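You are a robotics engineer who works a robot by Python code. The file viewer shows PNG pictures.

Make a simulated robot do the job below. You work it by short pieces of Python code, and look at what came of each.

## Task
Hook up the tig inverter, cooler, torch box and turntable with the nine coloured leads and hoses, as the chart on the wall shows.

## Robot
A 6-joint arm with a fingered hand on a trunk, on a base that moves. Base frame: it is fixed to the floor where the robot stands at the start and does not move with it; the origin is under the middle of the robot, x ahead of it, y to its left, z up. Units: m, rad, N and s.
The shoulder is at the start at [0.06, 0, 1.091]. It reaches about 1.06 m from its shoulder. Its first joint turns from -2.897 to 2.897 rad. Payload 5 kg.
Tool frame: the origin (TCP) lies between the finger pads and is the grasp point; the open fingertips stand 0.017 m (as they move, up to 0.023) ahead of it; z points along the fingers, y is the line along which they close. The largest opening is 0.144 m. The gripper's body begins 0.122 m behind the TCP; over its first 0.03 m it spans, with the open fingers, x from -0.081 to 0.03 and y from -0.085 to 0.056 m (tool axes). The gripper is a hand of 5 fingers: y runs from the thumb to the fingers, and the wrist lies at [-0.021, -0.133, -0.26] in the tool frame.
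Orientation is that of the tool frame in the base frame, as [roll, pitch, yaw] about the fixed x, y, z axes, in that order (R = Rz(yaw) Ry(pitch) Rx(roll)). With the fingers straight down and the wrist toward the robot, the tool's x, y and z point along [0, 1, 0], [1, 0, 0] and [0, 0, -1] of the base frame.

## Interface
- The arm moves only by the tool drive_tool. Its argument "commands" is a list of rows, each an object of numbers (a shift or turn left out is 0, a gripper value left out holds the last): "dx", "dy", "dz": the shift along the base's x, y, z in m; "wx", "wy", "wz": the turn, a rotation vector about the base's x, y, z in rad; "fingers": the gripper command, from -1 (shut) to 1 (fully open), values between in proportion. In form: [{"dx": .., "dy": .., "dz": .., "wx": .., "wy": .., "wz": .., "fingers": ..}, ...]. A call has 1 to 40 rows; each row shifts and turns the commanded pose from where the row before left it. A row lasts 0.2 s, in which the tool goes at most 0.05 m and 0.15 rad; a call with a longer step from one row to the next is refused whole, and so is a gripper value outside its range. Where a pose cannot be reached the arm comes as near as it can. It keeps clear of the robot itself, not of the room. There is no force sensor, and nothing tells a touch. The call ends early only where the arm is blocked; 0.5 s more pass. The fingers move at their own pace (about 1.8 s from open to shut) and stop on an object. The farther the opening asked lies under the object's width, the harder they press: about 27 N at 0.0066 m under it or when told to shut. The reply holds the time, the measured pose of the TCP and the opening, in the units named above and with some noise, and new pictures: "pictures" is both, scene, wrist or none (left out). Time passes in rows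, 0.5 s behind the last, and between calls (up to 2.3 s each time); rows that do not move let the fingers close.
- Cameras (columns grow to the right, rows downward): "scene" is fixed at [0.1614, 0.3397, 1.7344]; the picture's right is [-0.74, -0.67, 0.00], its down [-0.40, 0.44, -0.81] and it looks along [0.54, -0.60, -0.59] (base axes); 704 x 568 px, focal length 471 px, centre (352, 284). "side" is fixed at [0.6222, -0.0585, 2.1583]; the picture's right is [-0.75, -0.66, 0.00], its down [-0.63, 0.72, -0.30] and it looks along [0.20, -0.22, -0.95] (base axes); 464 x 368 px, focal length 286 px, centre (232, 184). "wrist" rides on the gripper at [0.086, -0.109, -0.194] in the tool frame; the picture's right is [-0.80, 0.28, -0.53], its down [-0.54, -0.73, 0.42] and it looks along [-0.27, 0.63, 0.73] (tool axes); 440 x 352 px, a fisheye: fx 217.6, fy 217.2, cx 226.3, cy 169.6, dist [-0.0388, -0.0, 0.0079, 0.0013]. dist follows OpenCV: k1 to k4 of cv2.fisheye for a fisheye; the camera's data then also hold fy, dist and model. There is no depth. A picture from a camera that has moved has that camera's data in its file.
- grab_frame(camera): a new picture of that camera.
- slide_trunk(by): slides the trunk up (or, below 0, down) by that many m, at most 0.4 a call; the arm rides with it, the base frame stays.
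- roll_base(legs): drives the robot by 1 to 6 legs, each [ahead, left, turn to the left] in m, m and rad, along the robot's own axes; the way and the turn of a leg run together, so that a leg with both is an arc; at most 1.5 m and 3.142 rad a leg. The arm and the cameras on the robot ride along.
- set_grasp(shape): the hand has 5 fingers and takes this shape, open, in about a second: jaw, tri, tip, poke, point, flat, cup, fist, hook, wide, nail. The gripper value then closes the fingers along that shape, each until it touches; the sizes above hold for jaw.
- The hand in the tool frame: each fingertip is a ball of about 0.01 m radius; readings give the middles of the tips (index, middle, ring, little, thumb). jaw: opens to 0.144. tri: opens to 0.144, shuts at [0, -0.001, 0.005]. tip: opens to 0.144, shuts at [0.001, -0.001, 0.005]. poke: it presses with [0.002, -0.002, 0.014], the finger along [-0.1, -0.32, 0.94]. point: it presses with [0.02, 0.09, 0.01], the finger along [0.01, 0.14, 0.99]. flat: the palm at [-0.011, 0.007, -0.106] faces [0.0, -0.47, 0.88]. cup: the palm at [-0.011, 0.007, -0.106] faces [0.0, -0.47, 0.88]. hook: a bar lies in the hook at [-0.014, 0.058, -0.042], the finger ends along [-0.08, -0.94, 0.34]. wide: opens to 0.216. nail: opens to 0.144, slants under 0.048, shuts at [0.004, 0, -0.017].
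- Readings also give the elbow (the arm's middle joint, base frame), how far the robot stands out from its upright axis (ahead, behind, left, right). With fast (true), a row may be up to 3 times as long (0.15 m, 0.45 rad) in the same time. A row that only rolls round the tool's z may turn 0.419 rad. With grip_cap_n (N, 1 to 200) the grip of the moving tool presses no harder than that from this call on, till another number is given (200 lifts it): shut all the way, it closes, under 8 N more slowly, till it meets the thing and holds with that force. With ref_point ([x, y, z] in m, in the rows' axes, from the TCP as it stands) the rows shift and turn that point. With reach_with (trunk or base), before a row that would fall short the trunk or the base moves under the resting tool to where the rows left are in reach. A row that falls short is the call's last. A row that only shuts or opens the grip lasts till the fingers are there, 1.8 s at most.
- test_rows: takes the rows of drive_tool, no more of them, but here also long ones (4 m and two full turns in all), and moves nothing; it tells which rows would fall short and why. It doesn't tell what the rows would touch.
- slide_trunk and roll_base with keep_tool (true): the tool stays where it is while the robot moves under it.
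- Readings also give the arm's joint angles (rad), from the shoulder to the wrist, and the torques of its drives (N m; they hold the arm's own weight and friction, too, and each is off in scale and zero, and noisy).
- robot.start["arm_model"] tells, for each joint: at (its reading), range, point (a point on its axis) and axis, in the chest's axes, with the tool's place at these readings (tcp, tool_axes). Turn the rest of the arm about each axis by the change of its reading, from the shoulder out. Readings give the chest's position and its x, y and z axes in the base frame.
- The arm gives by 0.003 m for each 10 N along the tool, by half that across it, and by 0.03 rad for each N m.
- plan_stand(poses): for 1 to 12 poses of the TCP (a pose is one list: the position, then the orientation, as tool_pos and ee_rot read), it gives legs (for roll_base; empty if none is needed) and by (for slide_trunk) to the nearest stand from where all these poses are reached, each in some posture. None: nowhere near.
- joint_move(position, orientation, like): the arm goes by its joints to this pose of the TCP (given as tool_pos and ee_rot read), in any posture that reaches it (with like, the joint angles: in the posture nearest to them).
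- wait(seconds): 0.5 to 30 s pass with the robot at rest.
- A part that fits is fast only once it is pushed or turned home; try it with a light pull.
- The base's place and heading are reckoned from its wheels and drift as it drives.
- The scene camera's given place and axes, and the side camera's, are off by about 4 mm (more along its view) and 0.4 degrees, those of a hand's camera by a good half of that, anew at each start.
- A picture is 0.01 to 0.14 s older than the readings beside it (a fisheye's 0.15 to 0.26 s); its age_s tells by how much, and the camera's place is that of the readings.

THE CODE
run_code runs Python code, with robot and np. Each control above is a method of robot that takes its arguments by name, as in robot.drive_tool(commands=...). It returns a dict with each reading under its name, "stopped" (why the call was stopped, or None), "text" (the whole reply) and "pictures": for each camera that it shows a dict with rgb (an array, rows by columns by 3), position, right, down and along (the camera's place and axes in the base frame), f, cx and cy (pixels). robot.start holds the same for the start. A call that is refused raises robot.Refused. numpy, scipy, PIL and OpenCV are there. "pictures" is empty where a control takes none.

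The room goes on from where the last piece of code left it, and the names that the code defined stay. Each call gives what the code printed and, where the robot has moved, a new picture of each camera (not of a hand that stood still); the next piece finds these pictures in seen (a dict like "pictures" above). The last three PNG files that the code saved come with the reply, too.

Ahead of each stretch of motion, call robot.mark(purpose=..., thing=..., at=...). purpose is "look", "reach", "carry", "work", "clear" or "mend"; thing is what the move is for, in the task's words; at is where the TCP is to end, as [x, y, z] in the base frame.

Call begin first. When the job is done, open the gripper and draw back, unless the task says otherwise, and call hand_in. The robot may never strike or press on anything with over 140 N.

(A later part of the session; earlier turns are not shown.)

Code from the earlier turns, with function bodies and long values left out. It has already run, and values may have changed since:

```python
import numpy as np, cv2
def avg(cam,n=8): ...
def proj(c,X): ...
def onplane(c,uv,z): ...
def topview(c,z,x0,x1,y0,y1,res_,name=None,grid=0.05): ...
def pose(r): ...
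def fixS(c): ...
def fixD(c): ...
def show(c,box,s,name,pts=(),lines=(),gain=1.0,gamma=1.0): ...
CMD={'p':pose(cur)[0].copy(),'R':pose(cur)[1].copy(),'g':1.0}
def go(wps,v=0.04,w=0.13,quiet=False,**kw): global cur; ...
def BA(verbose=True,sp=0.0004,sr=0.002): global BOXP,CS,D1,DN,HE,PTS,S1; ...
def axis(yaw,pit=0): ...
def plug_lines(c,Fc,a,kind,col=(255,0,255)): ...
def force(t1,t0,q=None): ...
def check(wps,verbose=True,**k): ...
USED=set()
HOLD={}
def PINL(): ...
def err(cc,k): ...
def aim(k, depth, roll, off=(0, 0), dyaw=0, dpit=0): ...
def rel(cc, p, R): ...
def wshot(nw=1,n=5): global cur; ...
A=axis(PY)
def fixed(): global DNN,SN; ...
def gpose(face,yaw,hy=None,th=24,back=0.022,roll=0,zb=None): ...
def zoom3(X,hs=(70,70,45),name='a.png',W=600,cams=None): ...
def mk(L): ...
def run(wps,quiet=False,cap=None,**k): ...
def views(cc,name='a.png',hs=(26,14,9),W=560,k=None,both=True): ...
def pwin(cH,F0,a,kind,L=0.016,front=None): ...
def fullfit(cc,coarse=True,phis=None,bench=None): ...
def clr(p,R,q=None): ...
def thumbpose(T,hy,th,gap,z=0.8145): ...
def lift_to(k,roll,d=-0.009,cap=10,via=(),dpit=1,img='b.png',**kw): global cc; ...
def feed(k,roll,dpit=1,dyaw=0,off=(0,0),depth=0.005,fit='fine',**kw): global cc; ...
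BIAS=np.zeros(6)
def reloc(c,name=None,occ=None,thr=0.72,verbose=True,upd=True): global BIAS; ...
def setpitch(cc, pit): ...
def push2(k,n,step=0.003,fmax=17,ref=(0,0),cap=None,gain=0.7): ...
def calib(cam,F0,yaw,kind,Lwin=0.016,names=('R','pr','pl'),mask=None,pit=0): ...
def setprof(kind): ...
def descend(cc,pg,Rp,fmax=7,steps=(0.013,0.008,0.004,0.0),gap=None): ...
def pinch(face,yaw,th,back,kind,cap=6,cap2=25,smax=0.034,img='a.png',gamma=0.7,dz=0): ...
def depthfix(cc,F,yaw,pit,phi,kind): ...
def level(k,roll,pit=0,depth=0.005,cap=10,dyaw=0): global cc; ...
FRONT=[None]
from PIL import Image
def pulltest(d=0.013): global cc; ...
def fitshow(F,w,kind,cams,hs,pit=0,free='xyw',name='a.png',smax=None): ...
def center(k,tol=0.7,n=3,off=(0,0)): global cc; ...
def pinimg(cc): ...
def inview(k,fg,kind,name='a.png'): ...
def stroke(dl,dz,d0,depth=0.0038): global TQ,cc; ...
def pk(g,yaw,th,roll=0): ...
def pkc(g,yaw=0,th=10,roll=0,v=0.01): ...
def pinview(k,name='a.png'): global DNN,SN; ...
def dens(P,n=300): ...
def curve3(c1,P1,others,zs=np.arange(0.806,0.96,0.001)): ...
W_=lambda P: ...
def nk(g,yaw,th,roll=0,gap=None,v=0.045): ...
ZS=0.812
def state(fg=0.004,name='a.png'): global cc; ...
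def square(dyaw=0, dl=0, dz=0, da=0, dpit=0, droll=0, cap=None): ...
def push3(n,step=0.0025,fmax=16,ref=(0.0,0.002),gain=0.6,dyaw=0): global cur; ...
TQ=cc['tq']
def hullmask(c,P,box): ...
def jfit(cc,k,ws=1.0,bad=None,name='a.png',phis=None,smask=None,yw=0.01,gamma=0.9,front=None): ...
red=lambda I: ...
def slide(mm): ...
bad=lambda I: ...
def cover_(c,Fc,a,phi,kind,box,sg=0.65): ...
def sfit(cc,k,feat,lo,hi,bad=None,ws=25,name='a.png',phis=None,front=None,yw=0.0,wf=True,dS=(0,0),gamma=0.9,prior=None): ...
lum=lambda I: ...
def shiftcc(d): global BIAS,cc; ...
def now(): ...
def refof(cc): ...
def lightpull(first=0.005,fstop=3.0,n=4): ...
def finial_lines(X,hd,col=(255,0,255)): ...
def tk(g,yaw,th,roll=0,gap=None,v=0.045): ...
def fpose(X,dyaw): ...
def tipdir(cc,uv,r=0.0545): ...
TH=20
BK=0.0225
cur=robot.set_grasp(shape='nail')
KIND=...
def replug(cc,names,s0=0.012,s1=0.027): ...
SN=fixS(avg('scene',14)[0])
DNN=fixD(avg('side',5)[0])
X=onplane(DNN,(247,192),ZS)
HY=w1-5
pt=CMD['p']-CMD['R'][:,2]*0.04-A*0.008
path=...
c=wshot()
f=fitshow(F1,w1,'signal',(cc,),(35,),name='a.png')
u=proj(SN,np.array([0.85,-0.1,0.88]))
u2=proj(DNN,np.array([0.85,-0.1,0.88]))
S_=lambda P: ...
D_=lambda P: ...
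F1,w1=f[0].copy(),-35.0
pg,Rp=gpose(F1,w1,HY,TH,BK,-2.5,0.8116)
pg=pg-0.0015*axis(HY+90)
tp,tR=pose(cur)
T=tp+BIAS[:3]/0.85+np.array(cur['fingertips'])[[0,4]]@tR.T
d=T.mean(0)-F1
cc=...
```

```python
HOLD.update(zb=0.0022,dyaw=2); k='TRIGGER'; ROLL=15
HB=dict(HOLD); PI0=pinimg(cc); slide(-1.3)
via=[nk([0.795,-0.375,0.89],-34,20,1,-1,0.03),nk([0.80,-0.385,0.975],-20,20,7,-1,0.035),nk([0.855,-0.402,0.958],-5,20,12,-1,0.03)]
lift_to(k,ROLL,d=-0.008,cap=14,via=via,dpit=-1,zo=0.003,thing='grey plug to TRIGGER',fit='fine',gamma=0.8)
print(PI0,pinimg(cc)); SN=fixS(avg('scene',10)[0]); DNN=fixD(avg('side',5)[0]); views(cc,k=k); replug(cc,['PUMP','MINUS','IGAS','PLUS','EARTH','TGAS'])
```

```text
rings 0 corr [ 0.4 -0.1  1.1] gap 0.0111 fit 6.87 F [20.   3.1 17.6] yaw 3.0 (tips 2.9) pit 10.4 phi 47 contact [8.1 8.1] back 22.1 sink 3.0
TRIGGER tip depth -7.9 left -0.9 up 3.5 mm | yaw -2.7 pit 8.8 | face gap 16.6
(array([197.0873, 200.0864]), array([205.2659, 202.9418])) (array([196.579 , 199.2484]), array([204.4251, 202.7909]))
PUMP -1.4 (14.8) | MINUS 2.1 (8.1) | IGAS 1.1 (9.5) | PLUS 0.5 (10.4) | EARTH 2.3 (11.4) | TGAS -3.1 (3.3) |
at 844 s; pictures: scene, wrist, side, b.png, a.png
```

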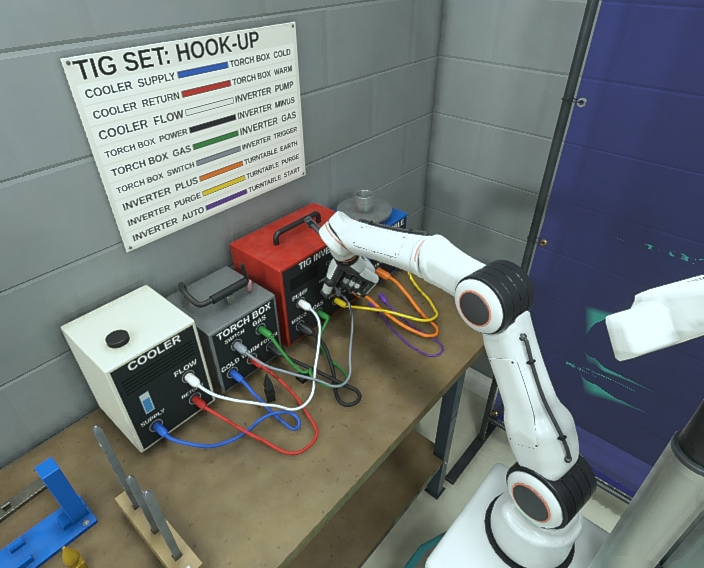

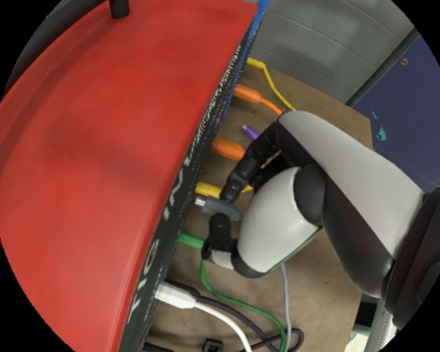

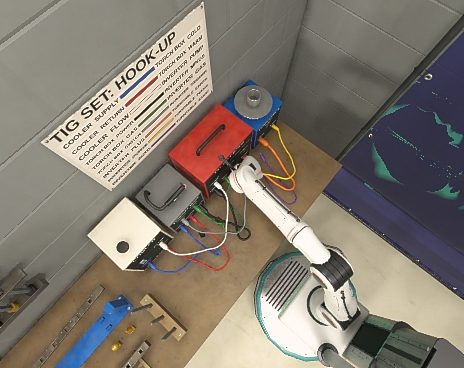

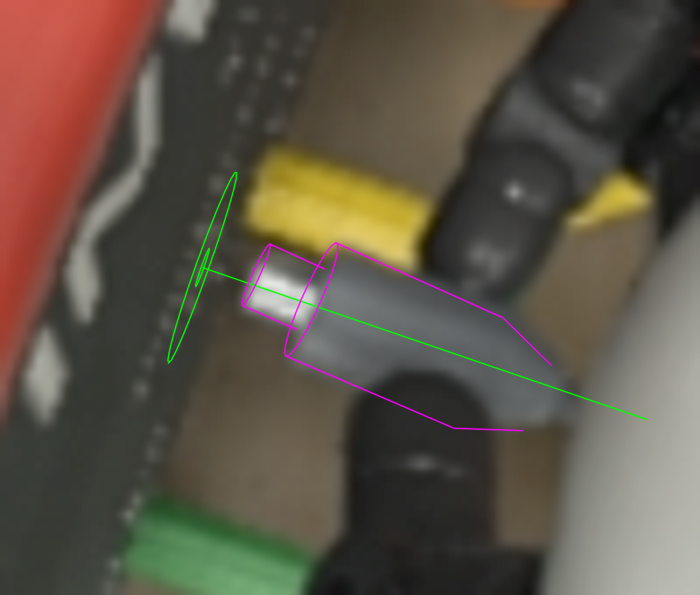

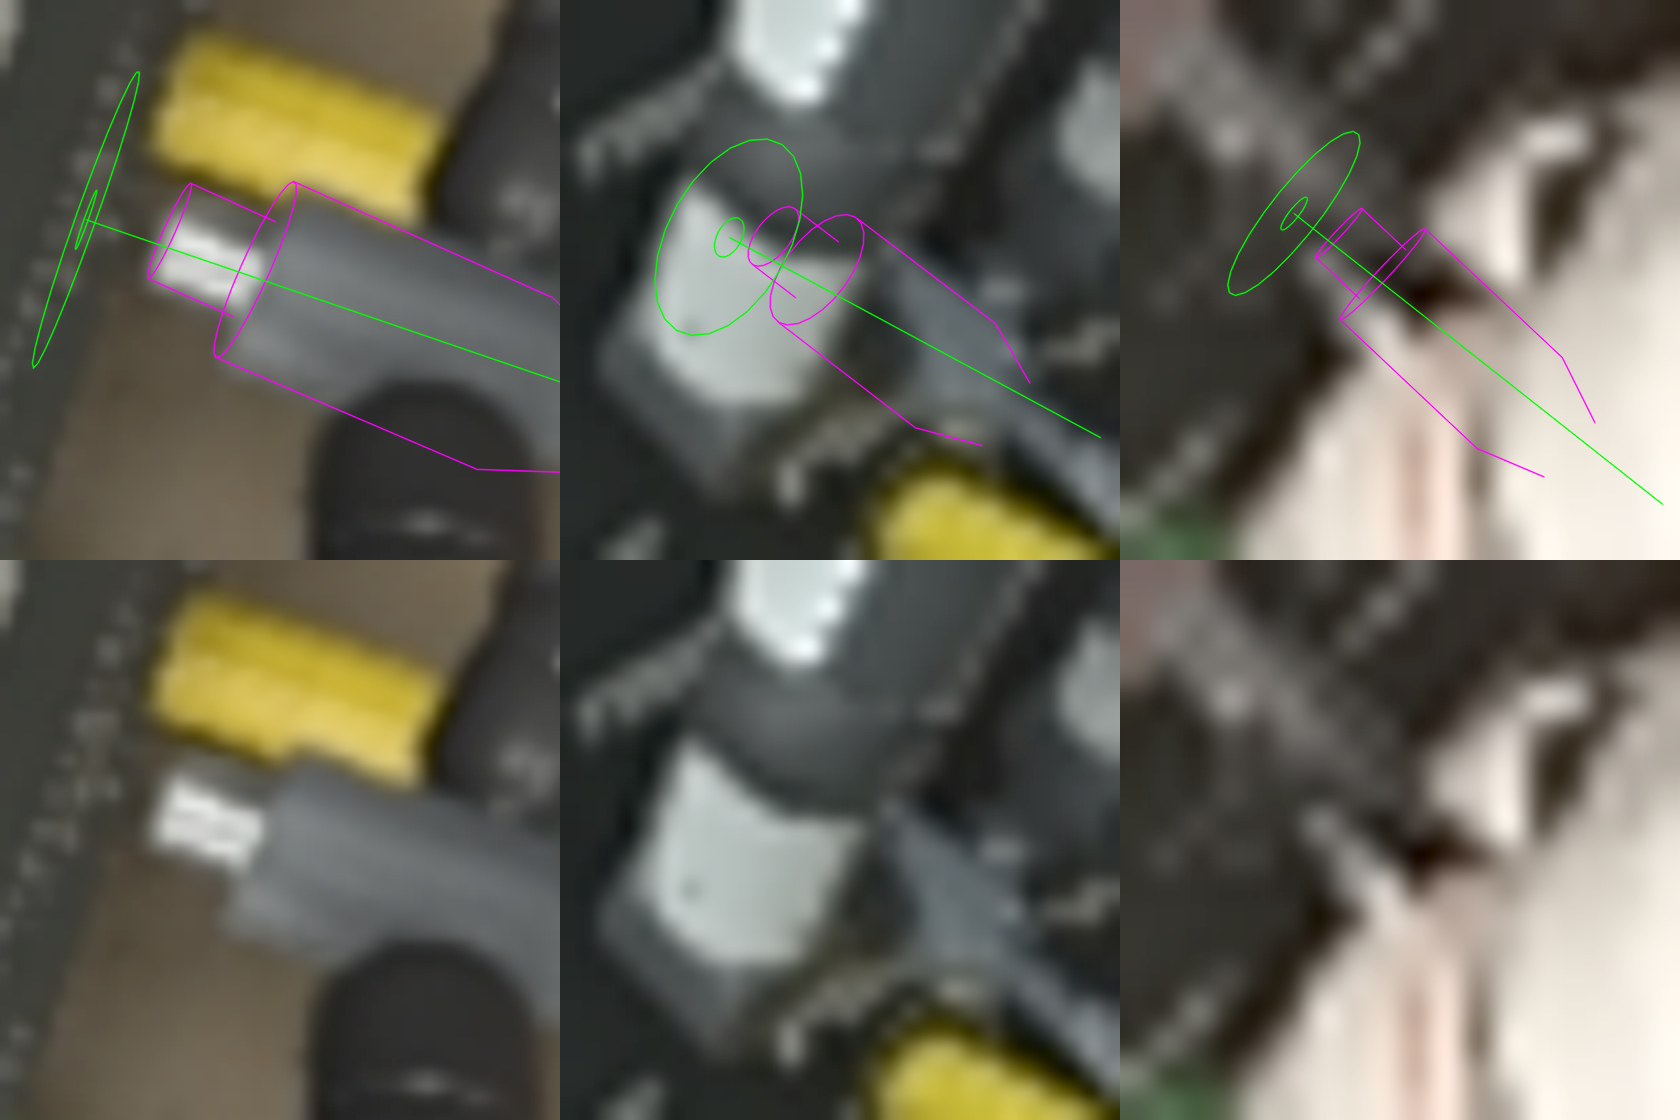

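```python
_pwin=pwin; BAD=[None]
def pwin(cH,F0,a,kind,L=0.016,front=None):
    box,W=_pwin(cH,F0,a,kind,L,front)
    if BAD[0] is not None: W=W&(cv2.dilate(BAD[0](cH['rgb'][box[1]:box[3],box[0]:box[2]].astype(float)).astype(np.uint8),np.ones((2,2),np.uint8))==0)
    return box,W
yellow=lambda I:(I[...,1]-I[...,2]>36)
BAD[0]=yellow; HOLD.update(HB); slide(-1.3); cc=reloc(wshot(0,12),verbose=False,upd=False); fullfit(cc,False,(HOLD['phi'],)); err(cc,k); print(pinimg(cc)); BAD[0]=None
SN=fixS(avg('scene',16)[0]); views(cc,k=k)
ims=[]
for kk in ('PUMP','IGAS','IPURGE','PLUS'):
    u=proj(cc,PTS[kk]-A*0.025); h=24; ims.append(show(cc,(u[0]-h,u[1]-h,u[0]+h,u[1]+h),9,None,lines=plug_lines(cc,PTS[kk],A,KIND.get(kk,'signal'))+[([PTS[kk],PTS[kk]-A*0.06],(0,255,0))],gamma=0.8)[:420,:420])
Image.fromarray(np.hstack(ims)).save('b.png')
```

```text
fit 2.41 F [19.9  3.5 16.3] yaw 4.6 (tips 2.9) pit 3.7 phi 49 contact [8. 8.] back 22.1 sink 1.8
TRIGGER tip depth -7.9 left 0.4 up 1.4 mm | yaw 0.6 pit 2.8 | face gap 16.7
(array([196.0838, 200.839 ]), array([204.2021, 203.742 ]))
at 844 s; pictures: a.png, b.png
```

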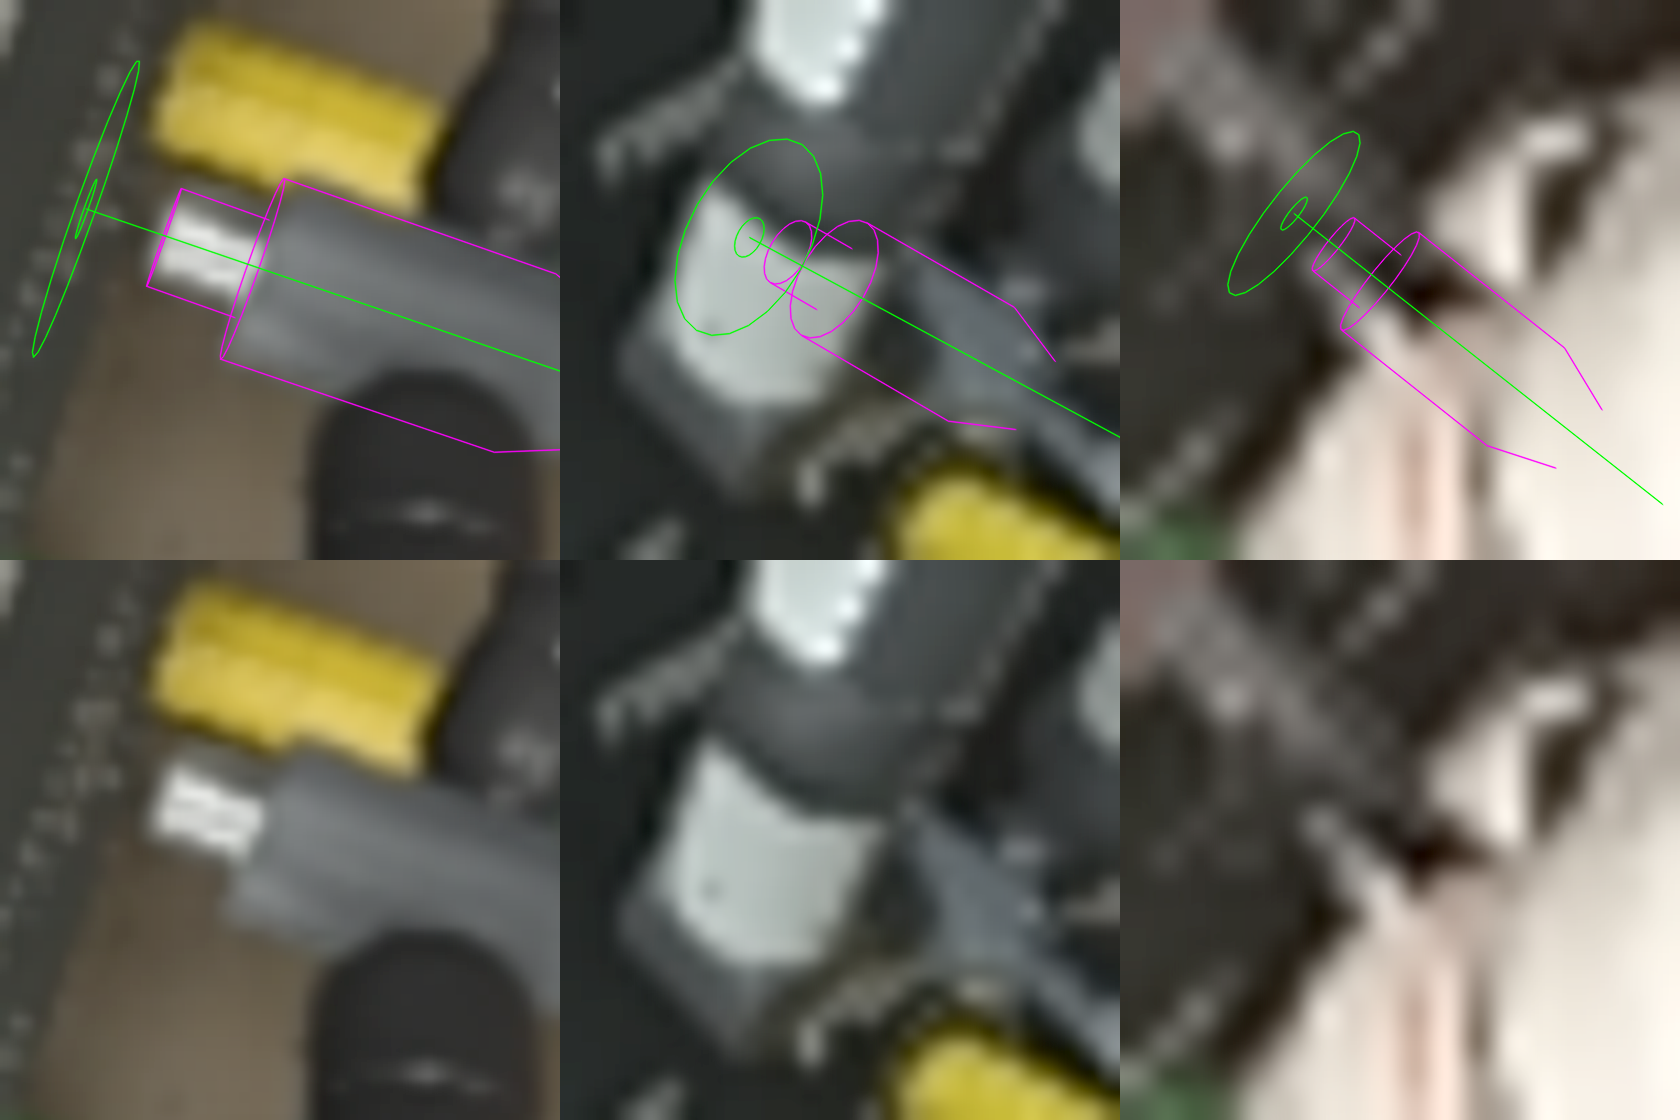

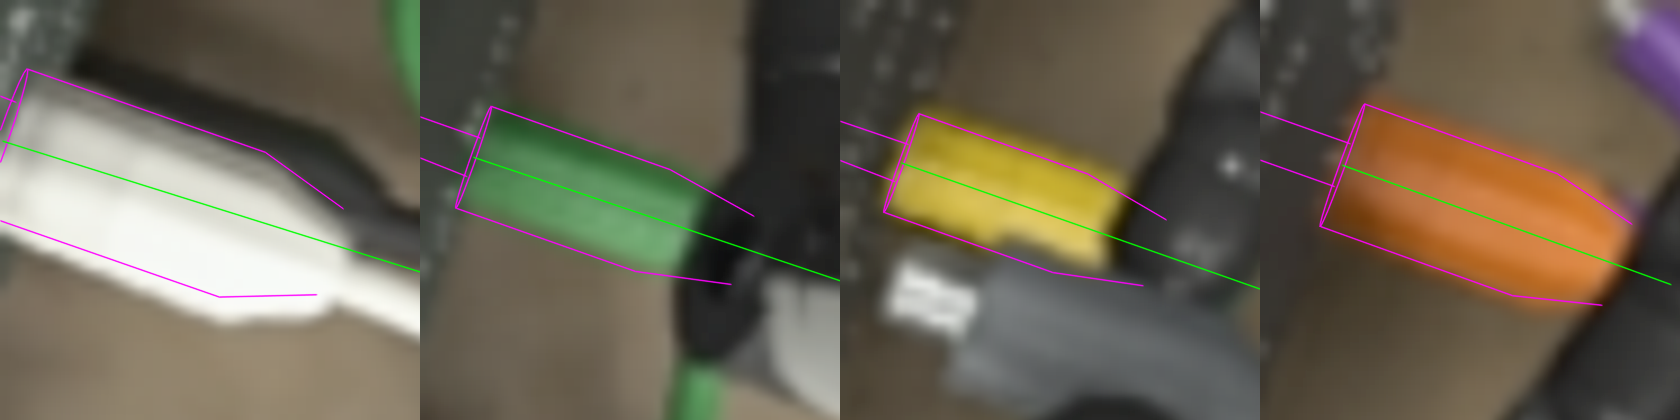

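```python
shiftcc([0,0.0008,0]); slide(0.3); e=err(cc,k); print(np.round((pose(cur)[0]-CMD['p'])*1e3,1))
robot.mark(purpose='work',thing='grey plug into TRIGGER',at=aim(k,PINL(),ROLL)[0].tolist())
path=[rel(cc,*aim(k,-0.0045,ROLL,(0.0006,0.0002),0,2.0))+(None,0.0025)]; assert check(path,verbose=False); go(path,w=0.05,quiet=True)
e=now(); print(np.round((pose(cur)[0]-CMD['p'])*1e3,1))
if abs(e[1])<2.2 and abs(e[2])<2: stroke(-(e[1]-0.5)*0.8e-3,-(e[2]-0.2)*0.8e-3,e[0]*1e-3,0.0035)
```

```text
TRIGGER tip depth -7.9 left 1.2 up 1.8 mm | yaw 0.6 pit 2.8 | face gap 16.7
[ 1.8 -0.2  1.3]
TRIGGER tip depth -4.3 left 0.8 up 0.4 mm | yaw 0.1 pit 2.0 | face gap 13.1
[1.8 0.6 2.2]
rings 0 corr [0.4 0.7 1.1] gap 0.0105 TRIGGER tip depth 1.8 left 0.7 up -1.4 mm | yaw 0.0 pit 2.0 | face gap 7.0
[-3.3 -0.2 -0.7]
at 846 s; pictures: scene, wrist, side, a.png
```

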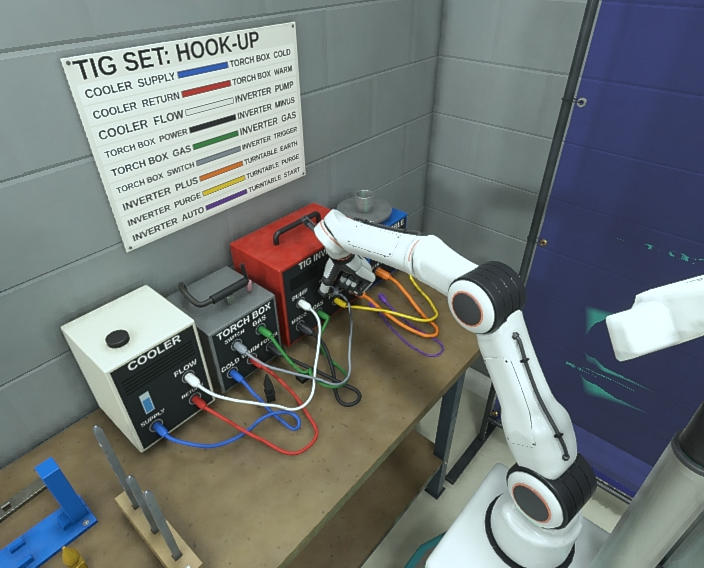

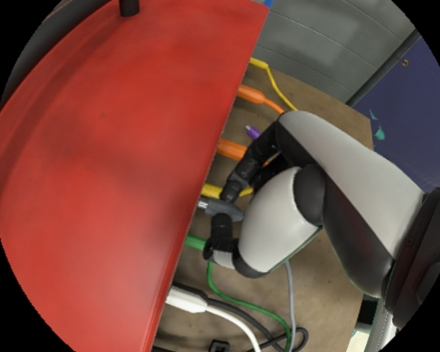

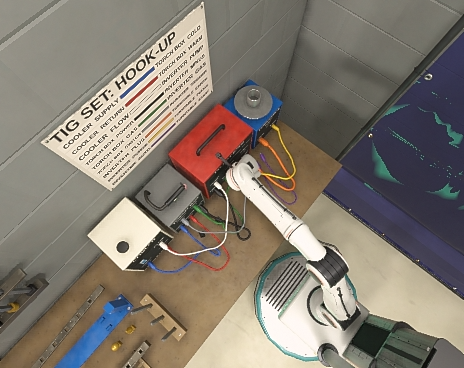

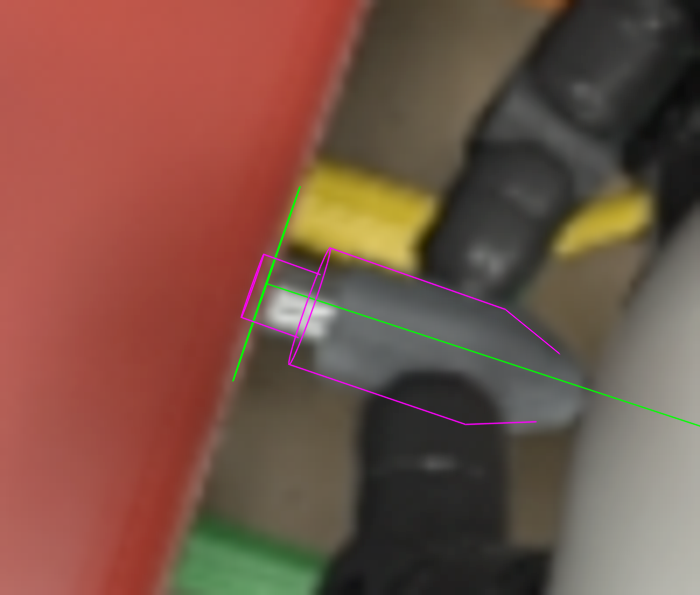

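```python
HS=dict(HOLD); cc=reloc(wshot(0,14),verbose=False,upd=False); BAD[0]=lambda I:(I[...,1]-I[...,2]>36)|(I[...,0]-I[...,1]>40)
HOLD['F']=HOLD['F']+[-0.003,0.0015,0]; HOLD['yaw']+=4; FRONT[0]=0.009; fullfit(cc,False,(HOLD['phi'],)); FRONT[0]=None; BAD[0]=None; err(cc,k)
SN=fixS(avg('scene',16)[0]); DNN=fixD(avg('side',8)[0]); views(cc,k=k); replug(cc,['IGAS','IPURGE','PLUS'],0.008,0.022); print(cc['tips'][[0,4]])
```

```text
fit 2.14 F [16.8  3.5 13.9] yaw 6.3 (tips 4.4) pit 2.5 phi 59 contact [7.5 7.5] back 18.8 sink 3.4
TRIGGER tip depth -1.3 left 1.8 up -4.0 mm | yaw 2.0 pit 1.2 | face gap 10.1
IGAS 0.0 (9.4) | IPURGE 0.1 (13.9) | PLUS -0.8 (10.4) | 
[[ 0.0044  0.0141 -0.0144]
 [ 0.003  -0.019  -0.018 ]]
at 846 s; pictures: a.png
```

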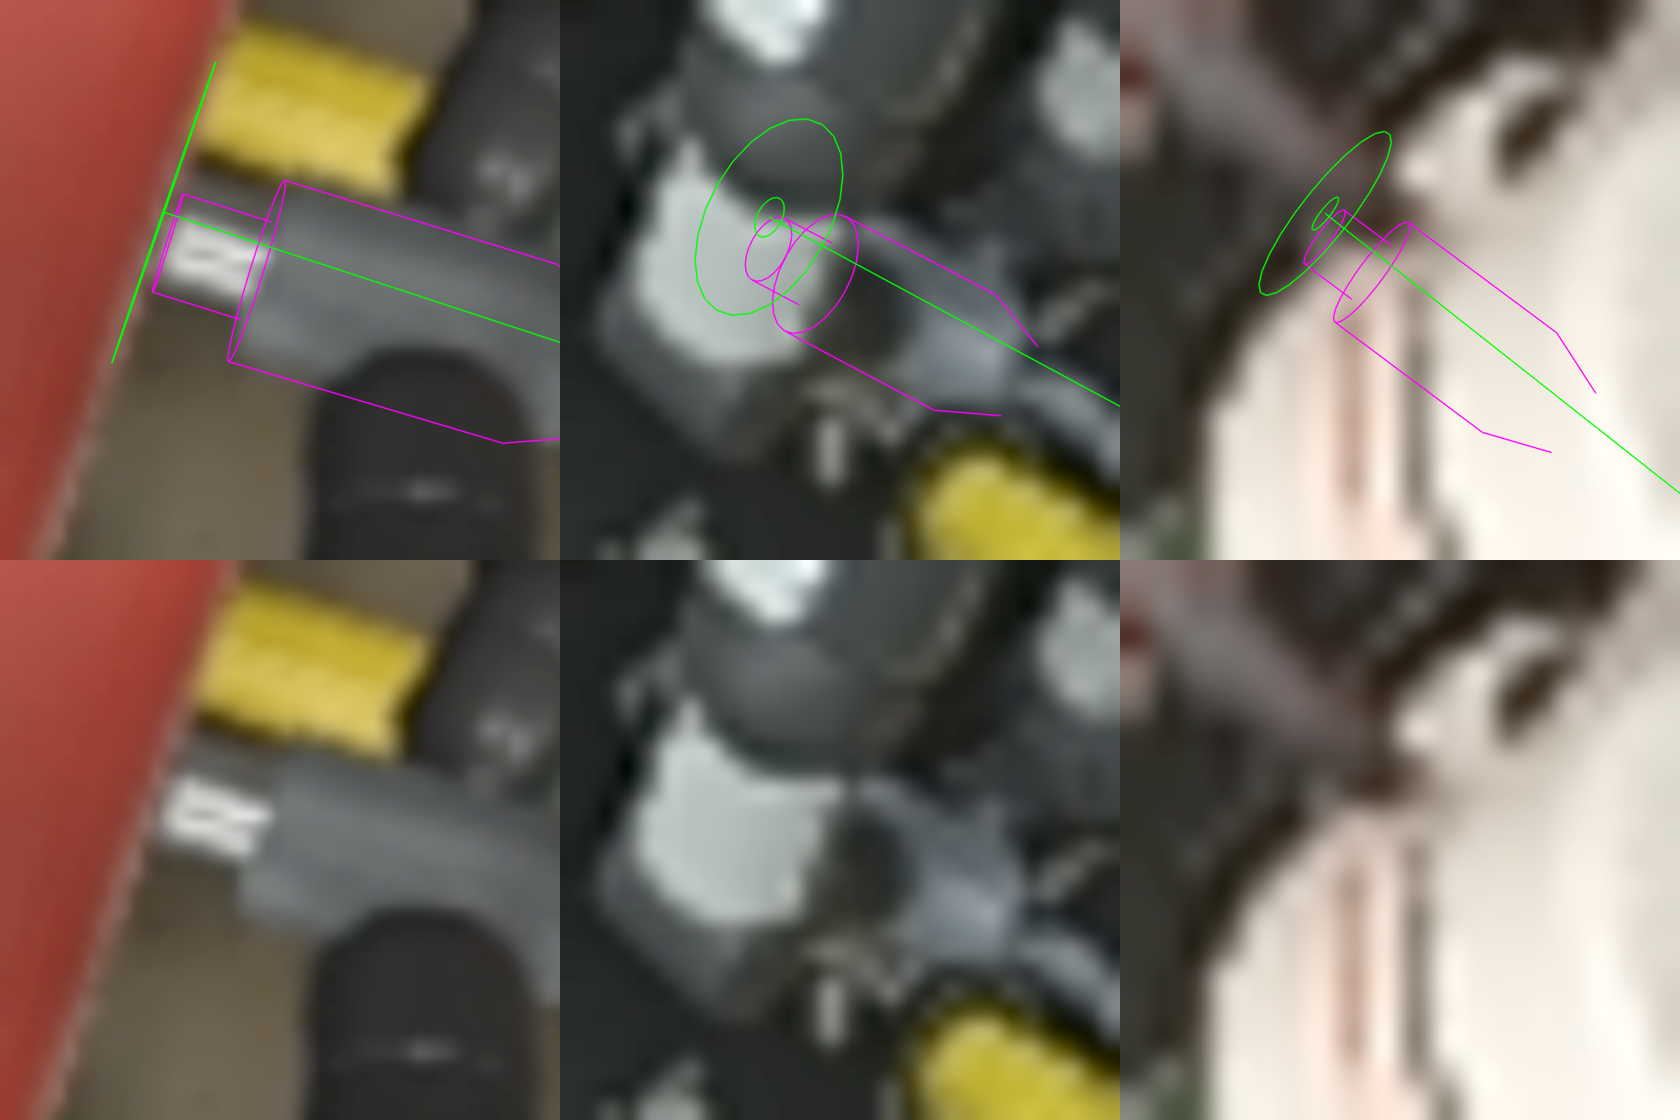

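```python
robot.mark(purpose='mend',thing='grey plug into TRIGGER',at=aim(k,PINL(),ROLL)[0].tolist())
slide(0.6); err(cc,k)
path=[(CMD['p']-A*0.003,None,None,0.003),rel(cc,*aim(k,-0.007,ROLL,(0,0.0005),0,1.2))+(None,0.004)]; assert check(path,verbose=False); go(path,w=0.05,quiet=True)
cc=reloc(wshot(1,12),verbose=False,upd=False); BAD[0]=lambda I:(I[...,1]-I[...,2]>36)|(I[...,0]-I[...,1]>40); fullfit(cc,False,(HOLD['phi'],)); BAD[0]=None; err(cc,k)
SN=fixS(avg('scene',16)[0]); DNN=fixD(avg('side',8)[0]); views(cc,k=k); replug(cc,['IGAS','IPURGE','PLUS'],0.008,0.022); print(cc['tips'][[0,4]],cc['gap'],np.round((pose(cur)[0]-CMD['p'])*1e3,1))
```

```text
TRIGGER tip depth -1.3 left 1.9 up -3.3 mm | yaw 2.0 pit 1.2 | face gap 10.1
fit 2.05 F [18.8  3.8 17.4] yaw 5.3 (tips 3.5) pit 7.7 phi 52 contact [8.2 8.3] back 20.5 sink 2.1
TRIGGER tip depth -2.9 left -2.8 up 4.4 mm | yaw -2.2 pit 5.7 | face gap 11.6
IGAS 0.7 (9.3) | IPURGE 1.7 (12.0) | PLUS 0.2 (10.2) | 
[[ 0.0044  0.0141 -0.0144]
 [ 0.0036 -0.0203 -0.0183]] 0.0103 [ 2.5 -1.   1.1]
at 848 s; pictures: scene, wrist, side, a.png
```

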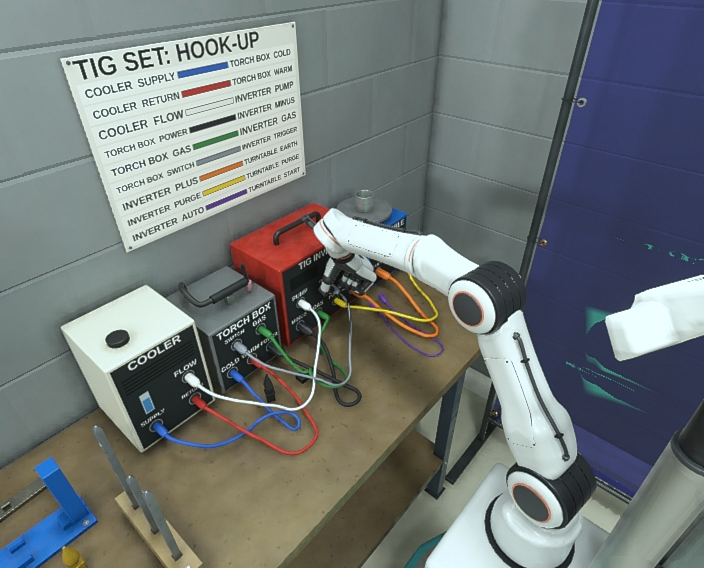

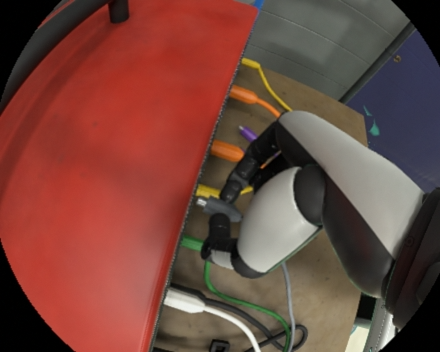

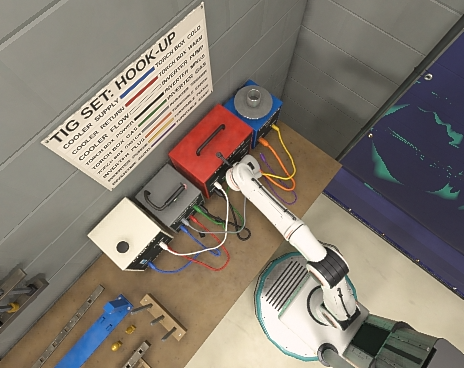

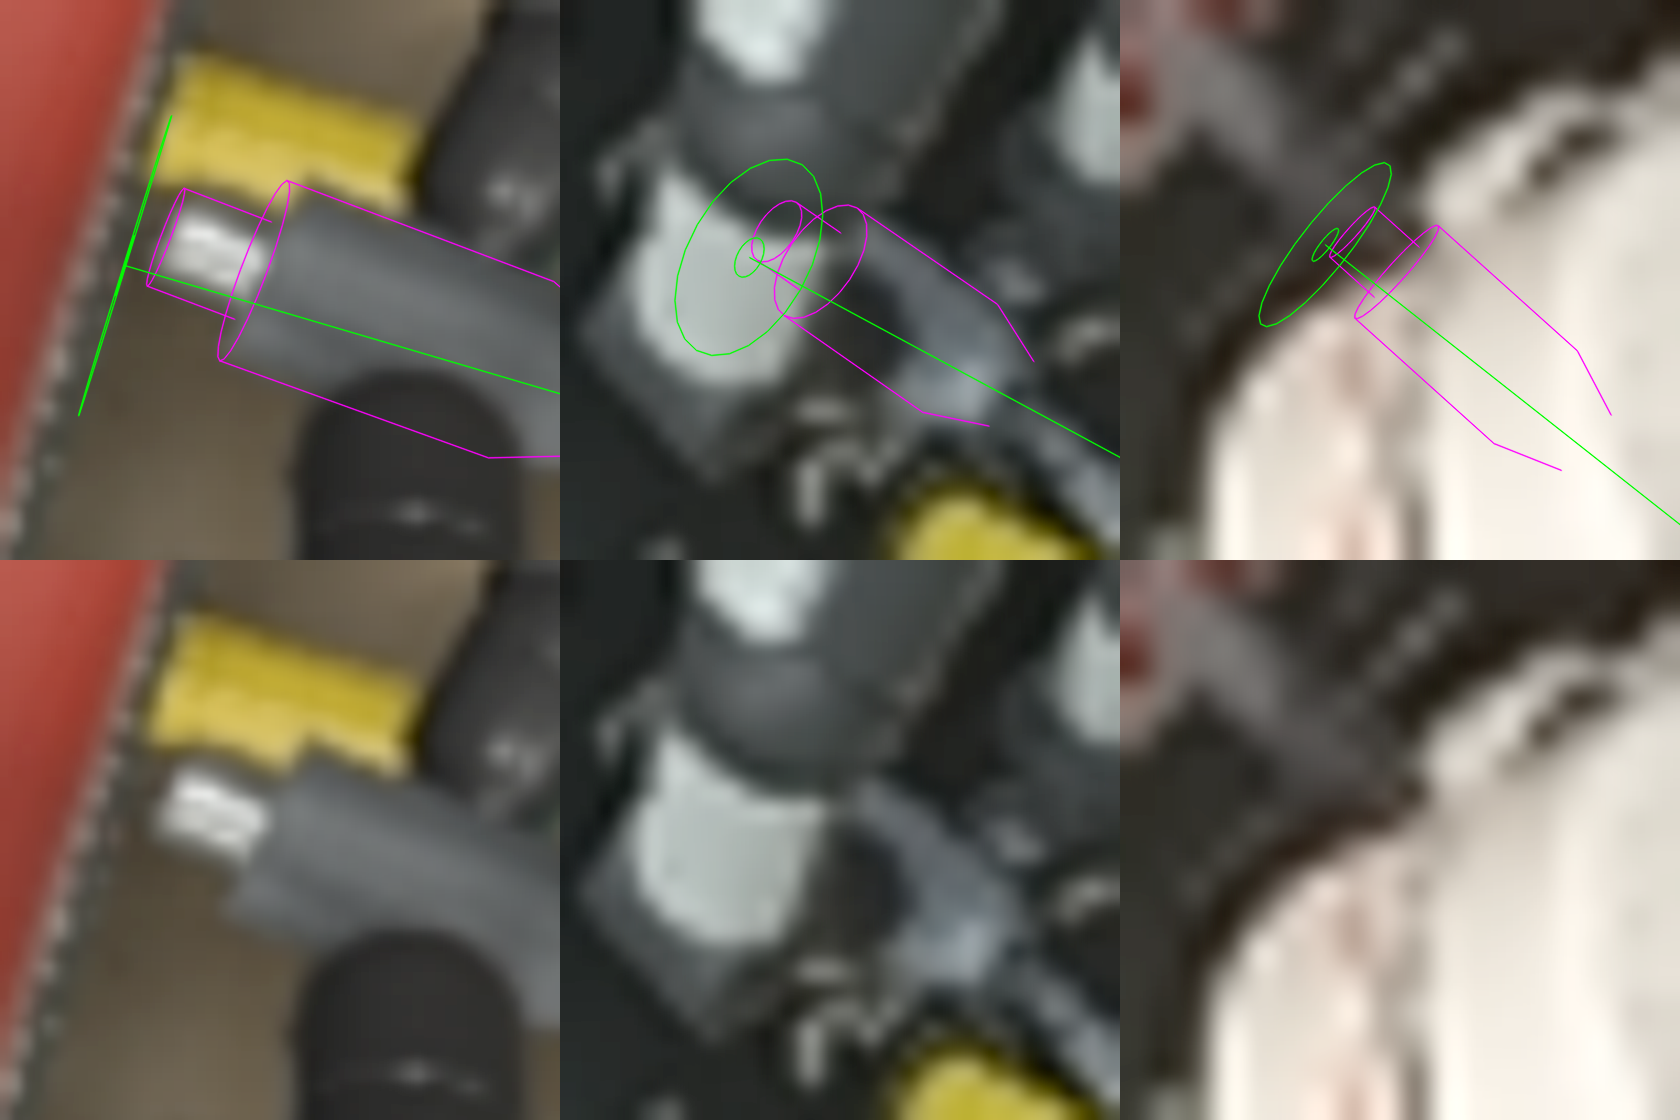

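```python
shiftcc([0,0.0007,-0.0006]); slide(-0.9); err(cc,k)
path=[rel(cc,*aim(k,-0.0065,ROLL,(0,0.0003),-0.5,2.0))+(None,0.003)]; assert check(path,verbose=False); go(path,w=0.05,quiet=True)
HS=dict(HOLD); cc=reloc(wshot(1,12),verbose=False,upd=False); err(cc,k); print(pinimg(cc)); BAD[0]=lambda I:(I[...,1]-I[...,2]>36)|(I[...,0]-I[...,1]>40); fullfit(cc,False,(HOLD['phi'],)); BAD[0]=None; slide(-0.9); err(cc,k); print(pinimg(cc))
SN=fixS(avg('scene',16)[0]); DNN=fixD(avg('side',8)[0]); views(cc,k=k); replug(cc,['IGAS','IPURGE','PLUS'],0.012,0.024); print(cc['tips'][[0,4]],cc['gap'],np.round((pose(cur)[0]-CMD['p'])*1e3,1))
```

```text
TRIGGER tip depth -2.9 left -2.3 up 2.8 mm | yaw -2.2 pit 5.7 | face gap 11.7
TRIGGER tip depth -6.8 left 2.1 up 0.3 mm | yaw -0.8 pit 2.3 | face gap 15.6
(array([197.2726, 200.8383]), array([205.2983, 203.906 ]))
fit 2.47 F [18.9  3.9 17.6] yaw 5.3 (tips 3.5) pit 10.4 phi 56 contact [8.1 8.2] back 20.6 sink 2.9
TRIGGER tip depth -6.6 left 2.1 up 1.0 mm | yaw -1.5 pit 4.9 | face gap 15.4
(array([197.2016, 200.6545]), array([205.1255, 203.8977]))
IGAS -0.4 (8.5) | IPURGE -1.1 (12.4) | PLUS -1.4 (9.3) | 
[[ 0.0044  0.0141 -0.0144]
 [ 0.0036 -0.0203 -0.0183]] 0.0103 [1.6 1.2 1.4]
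at 849 s; pictures: scene, wrist, side, a.png
```

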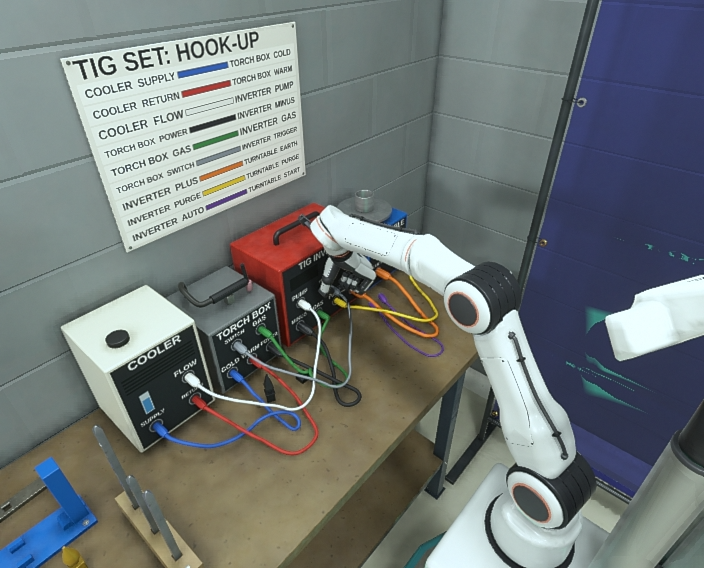

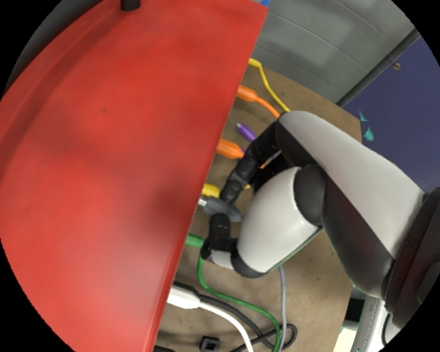

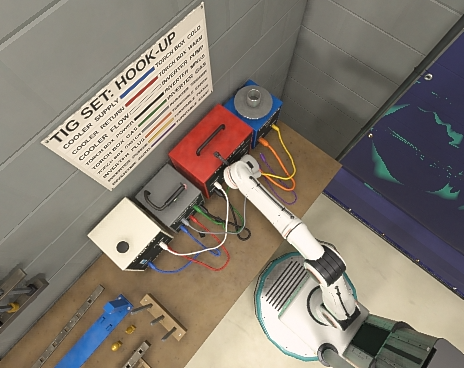

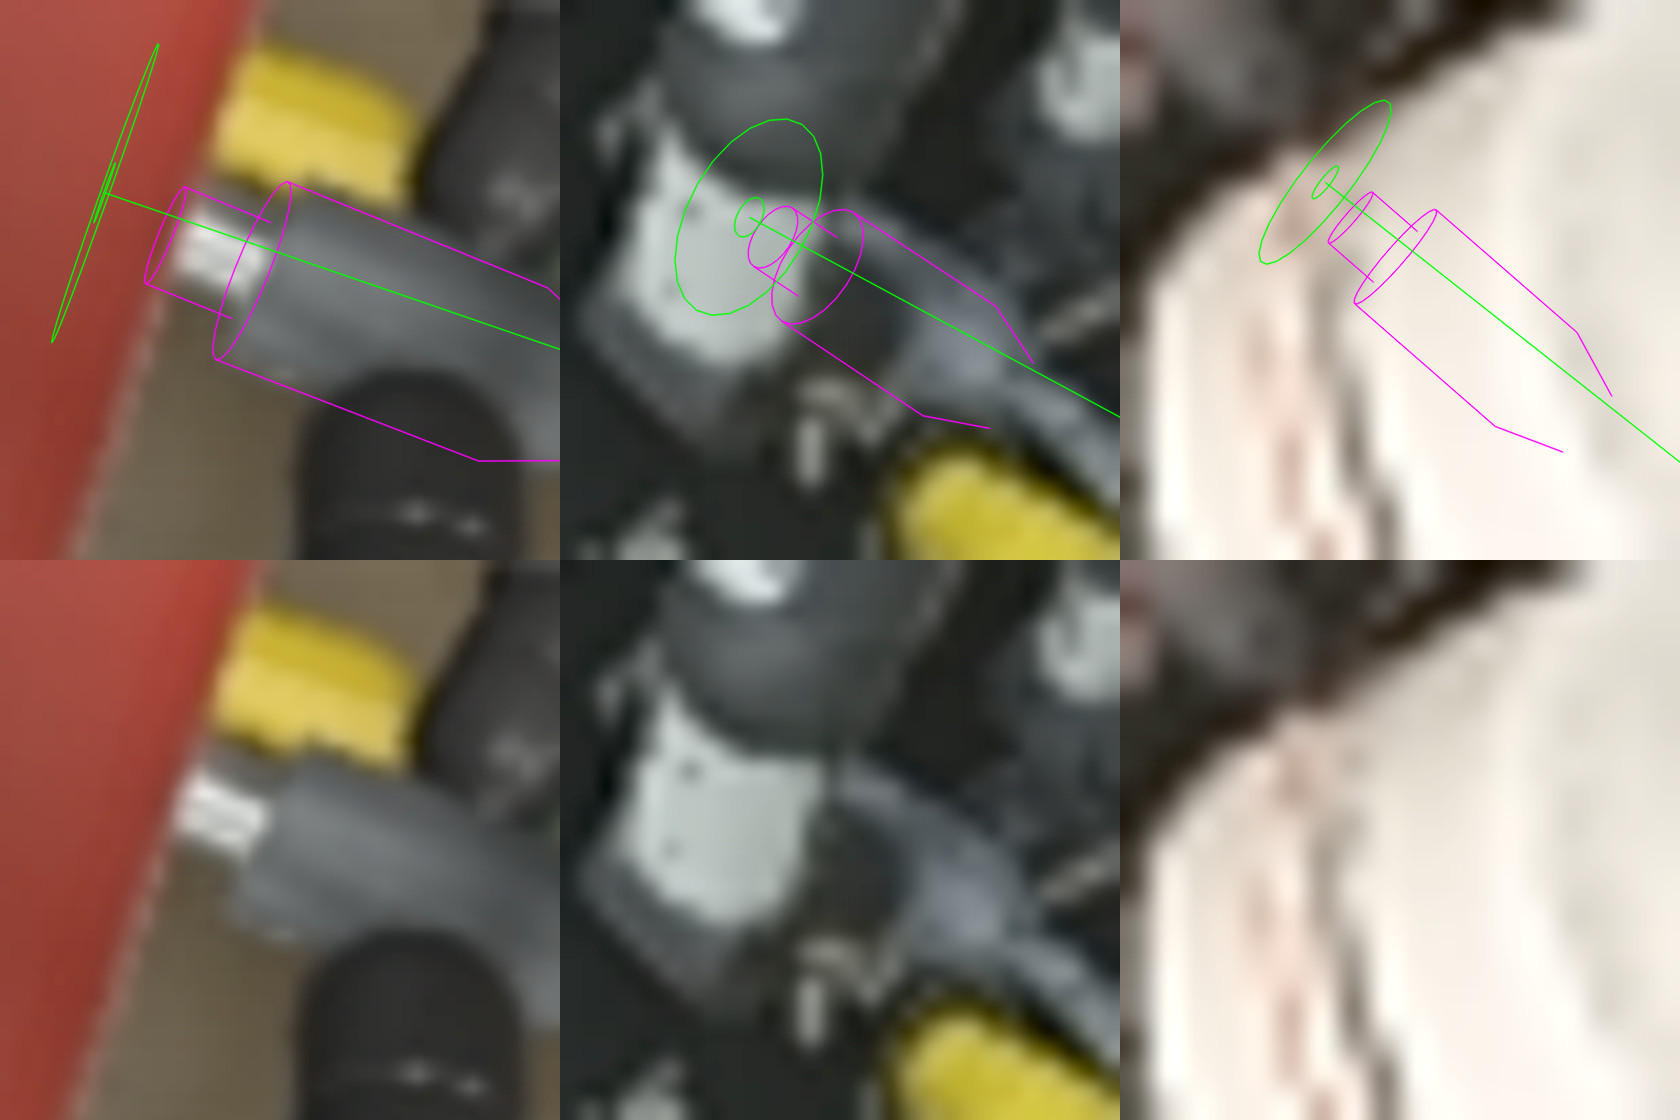

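```python
HOLD.update(HS); shiftcc([0,-0.001,0]); slide(0.4); e=err(cc,k)
stroke(-0.001,0.0,e[0]*1e-3,0.0035)
```

```text
TRIGGER tip depth -6.8 left 1.2 up 0.8 mm | yaw -0.8 pit 2.3 | face gap 15.6
rings 0 corr [0.4 0.4 0.5] gap 0.0086 TRIGGER tip depth 3.8 left -1.7 up 0.9 mm | yaw -0.8 pit 2.3 | face gap 5.0
[-2.3  0.3 -1.1]
at 851 s; pictures: scene, wrist, side, a.png
```

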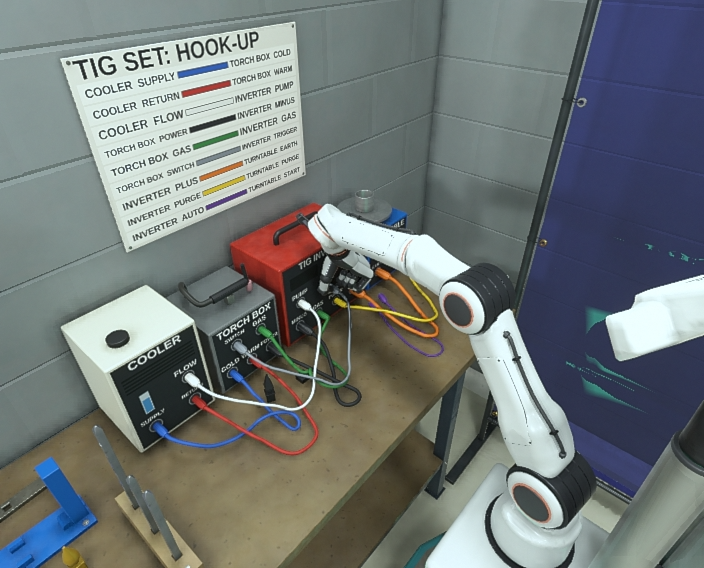

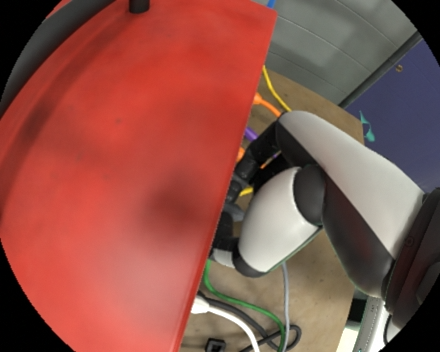

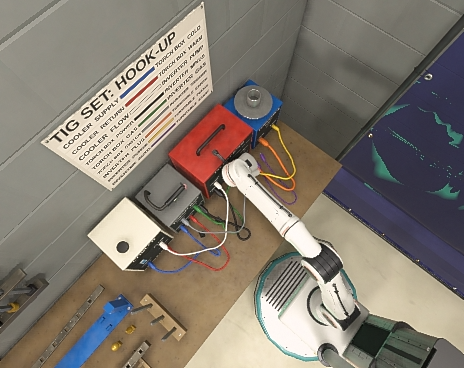

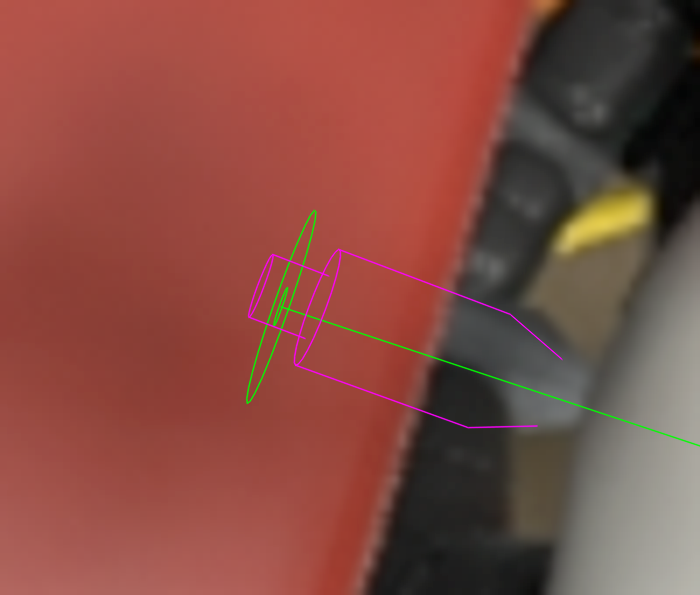

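```python
REF=refof(cc); square(da=0.002,dl=0.0015,dpit=3,cap=18); print(force(cur['joint torques'],TQ),cur['finger_gap'])
push3(1,step=0.002,ref=REF+[0.0003,0],fmax=12.5); state(0.004); print(cc['tips'][[0,4]])
```

```text
ref [0.5 3.7] now [-0.8  3.5]
[-8.3 -1.8 -0.8] 0.0078
[-11.7  -2.4  -1.7] tips depth [-22.8 -25.6] mid l,z [-0.3  3.4] toolx [0.0066 0.0025] gap 0.0081
force [-11.6  -2.3  -1.9] gap 0.0081 [[-0.0229, -0.0144, -0.0017], [-0.0262, 0.0122, 0.0084]] [-0.5 -0.7  0.1]
[[ 0.0066  0.0125 -0.0155]
 [ 0.0025 -0.0155 -0.0197]]
at 853 s; pictures: scene, wrist, side, a.png
```

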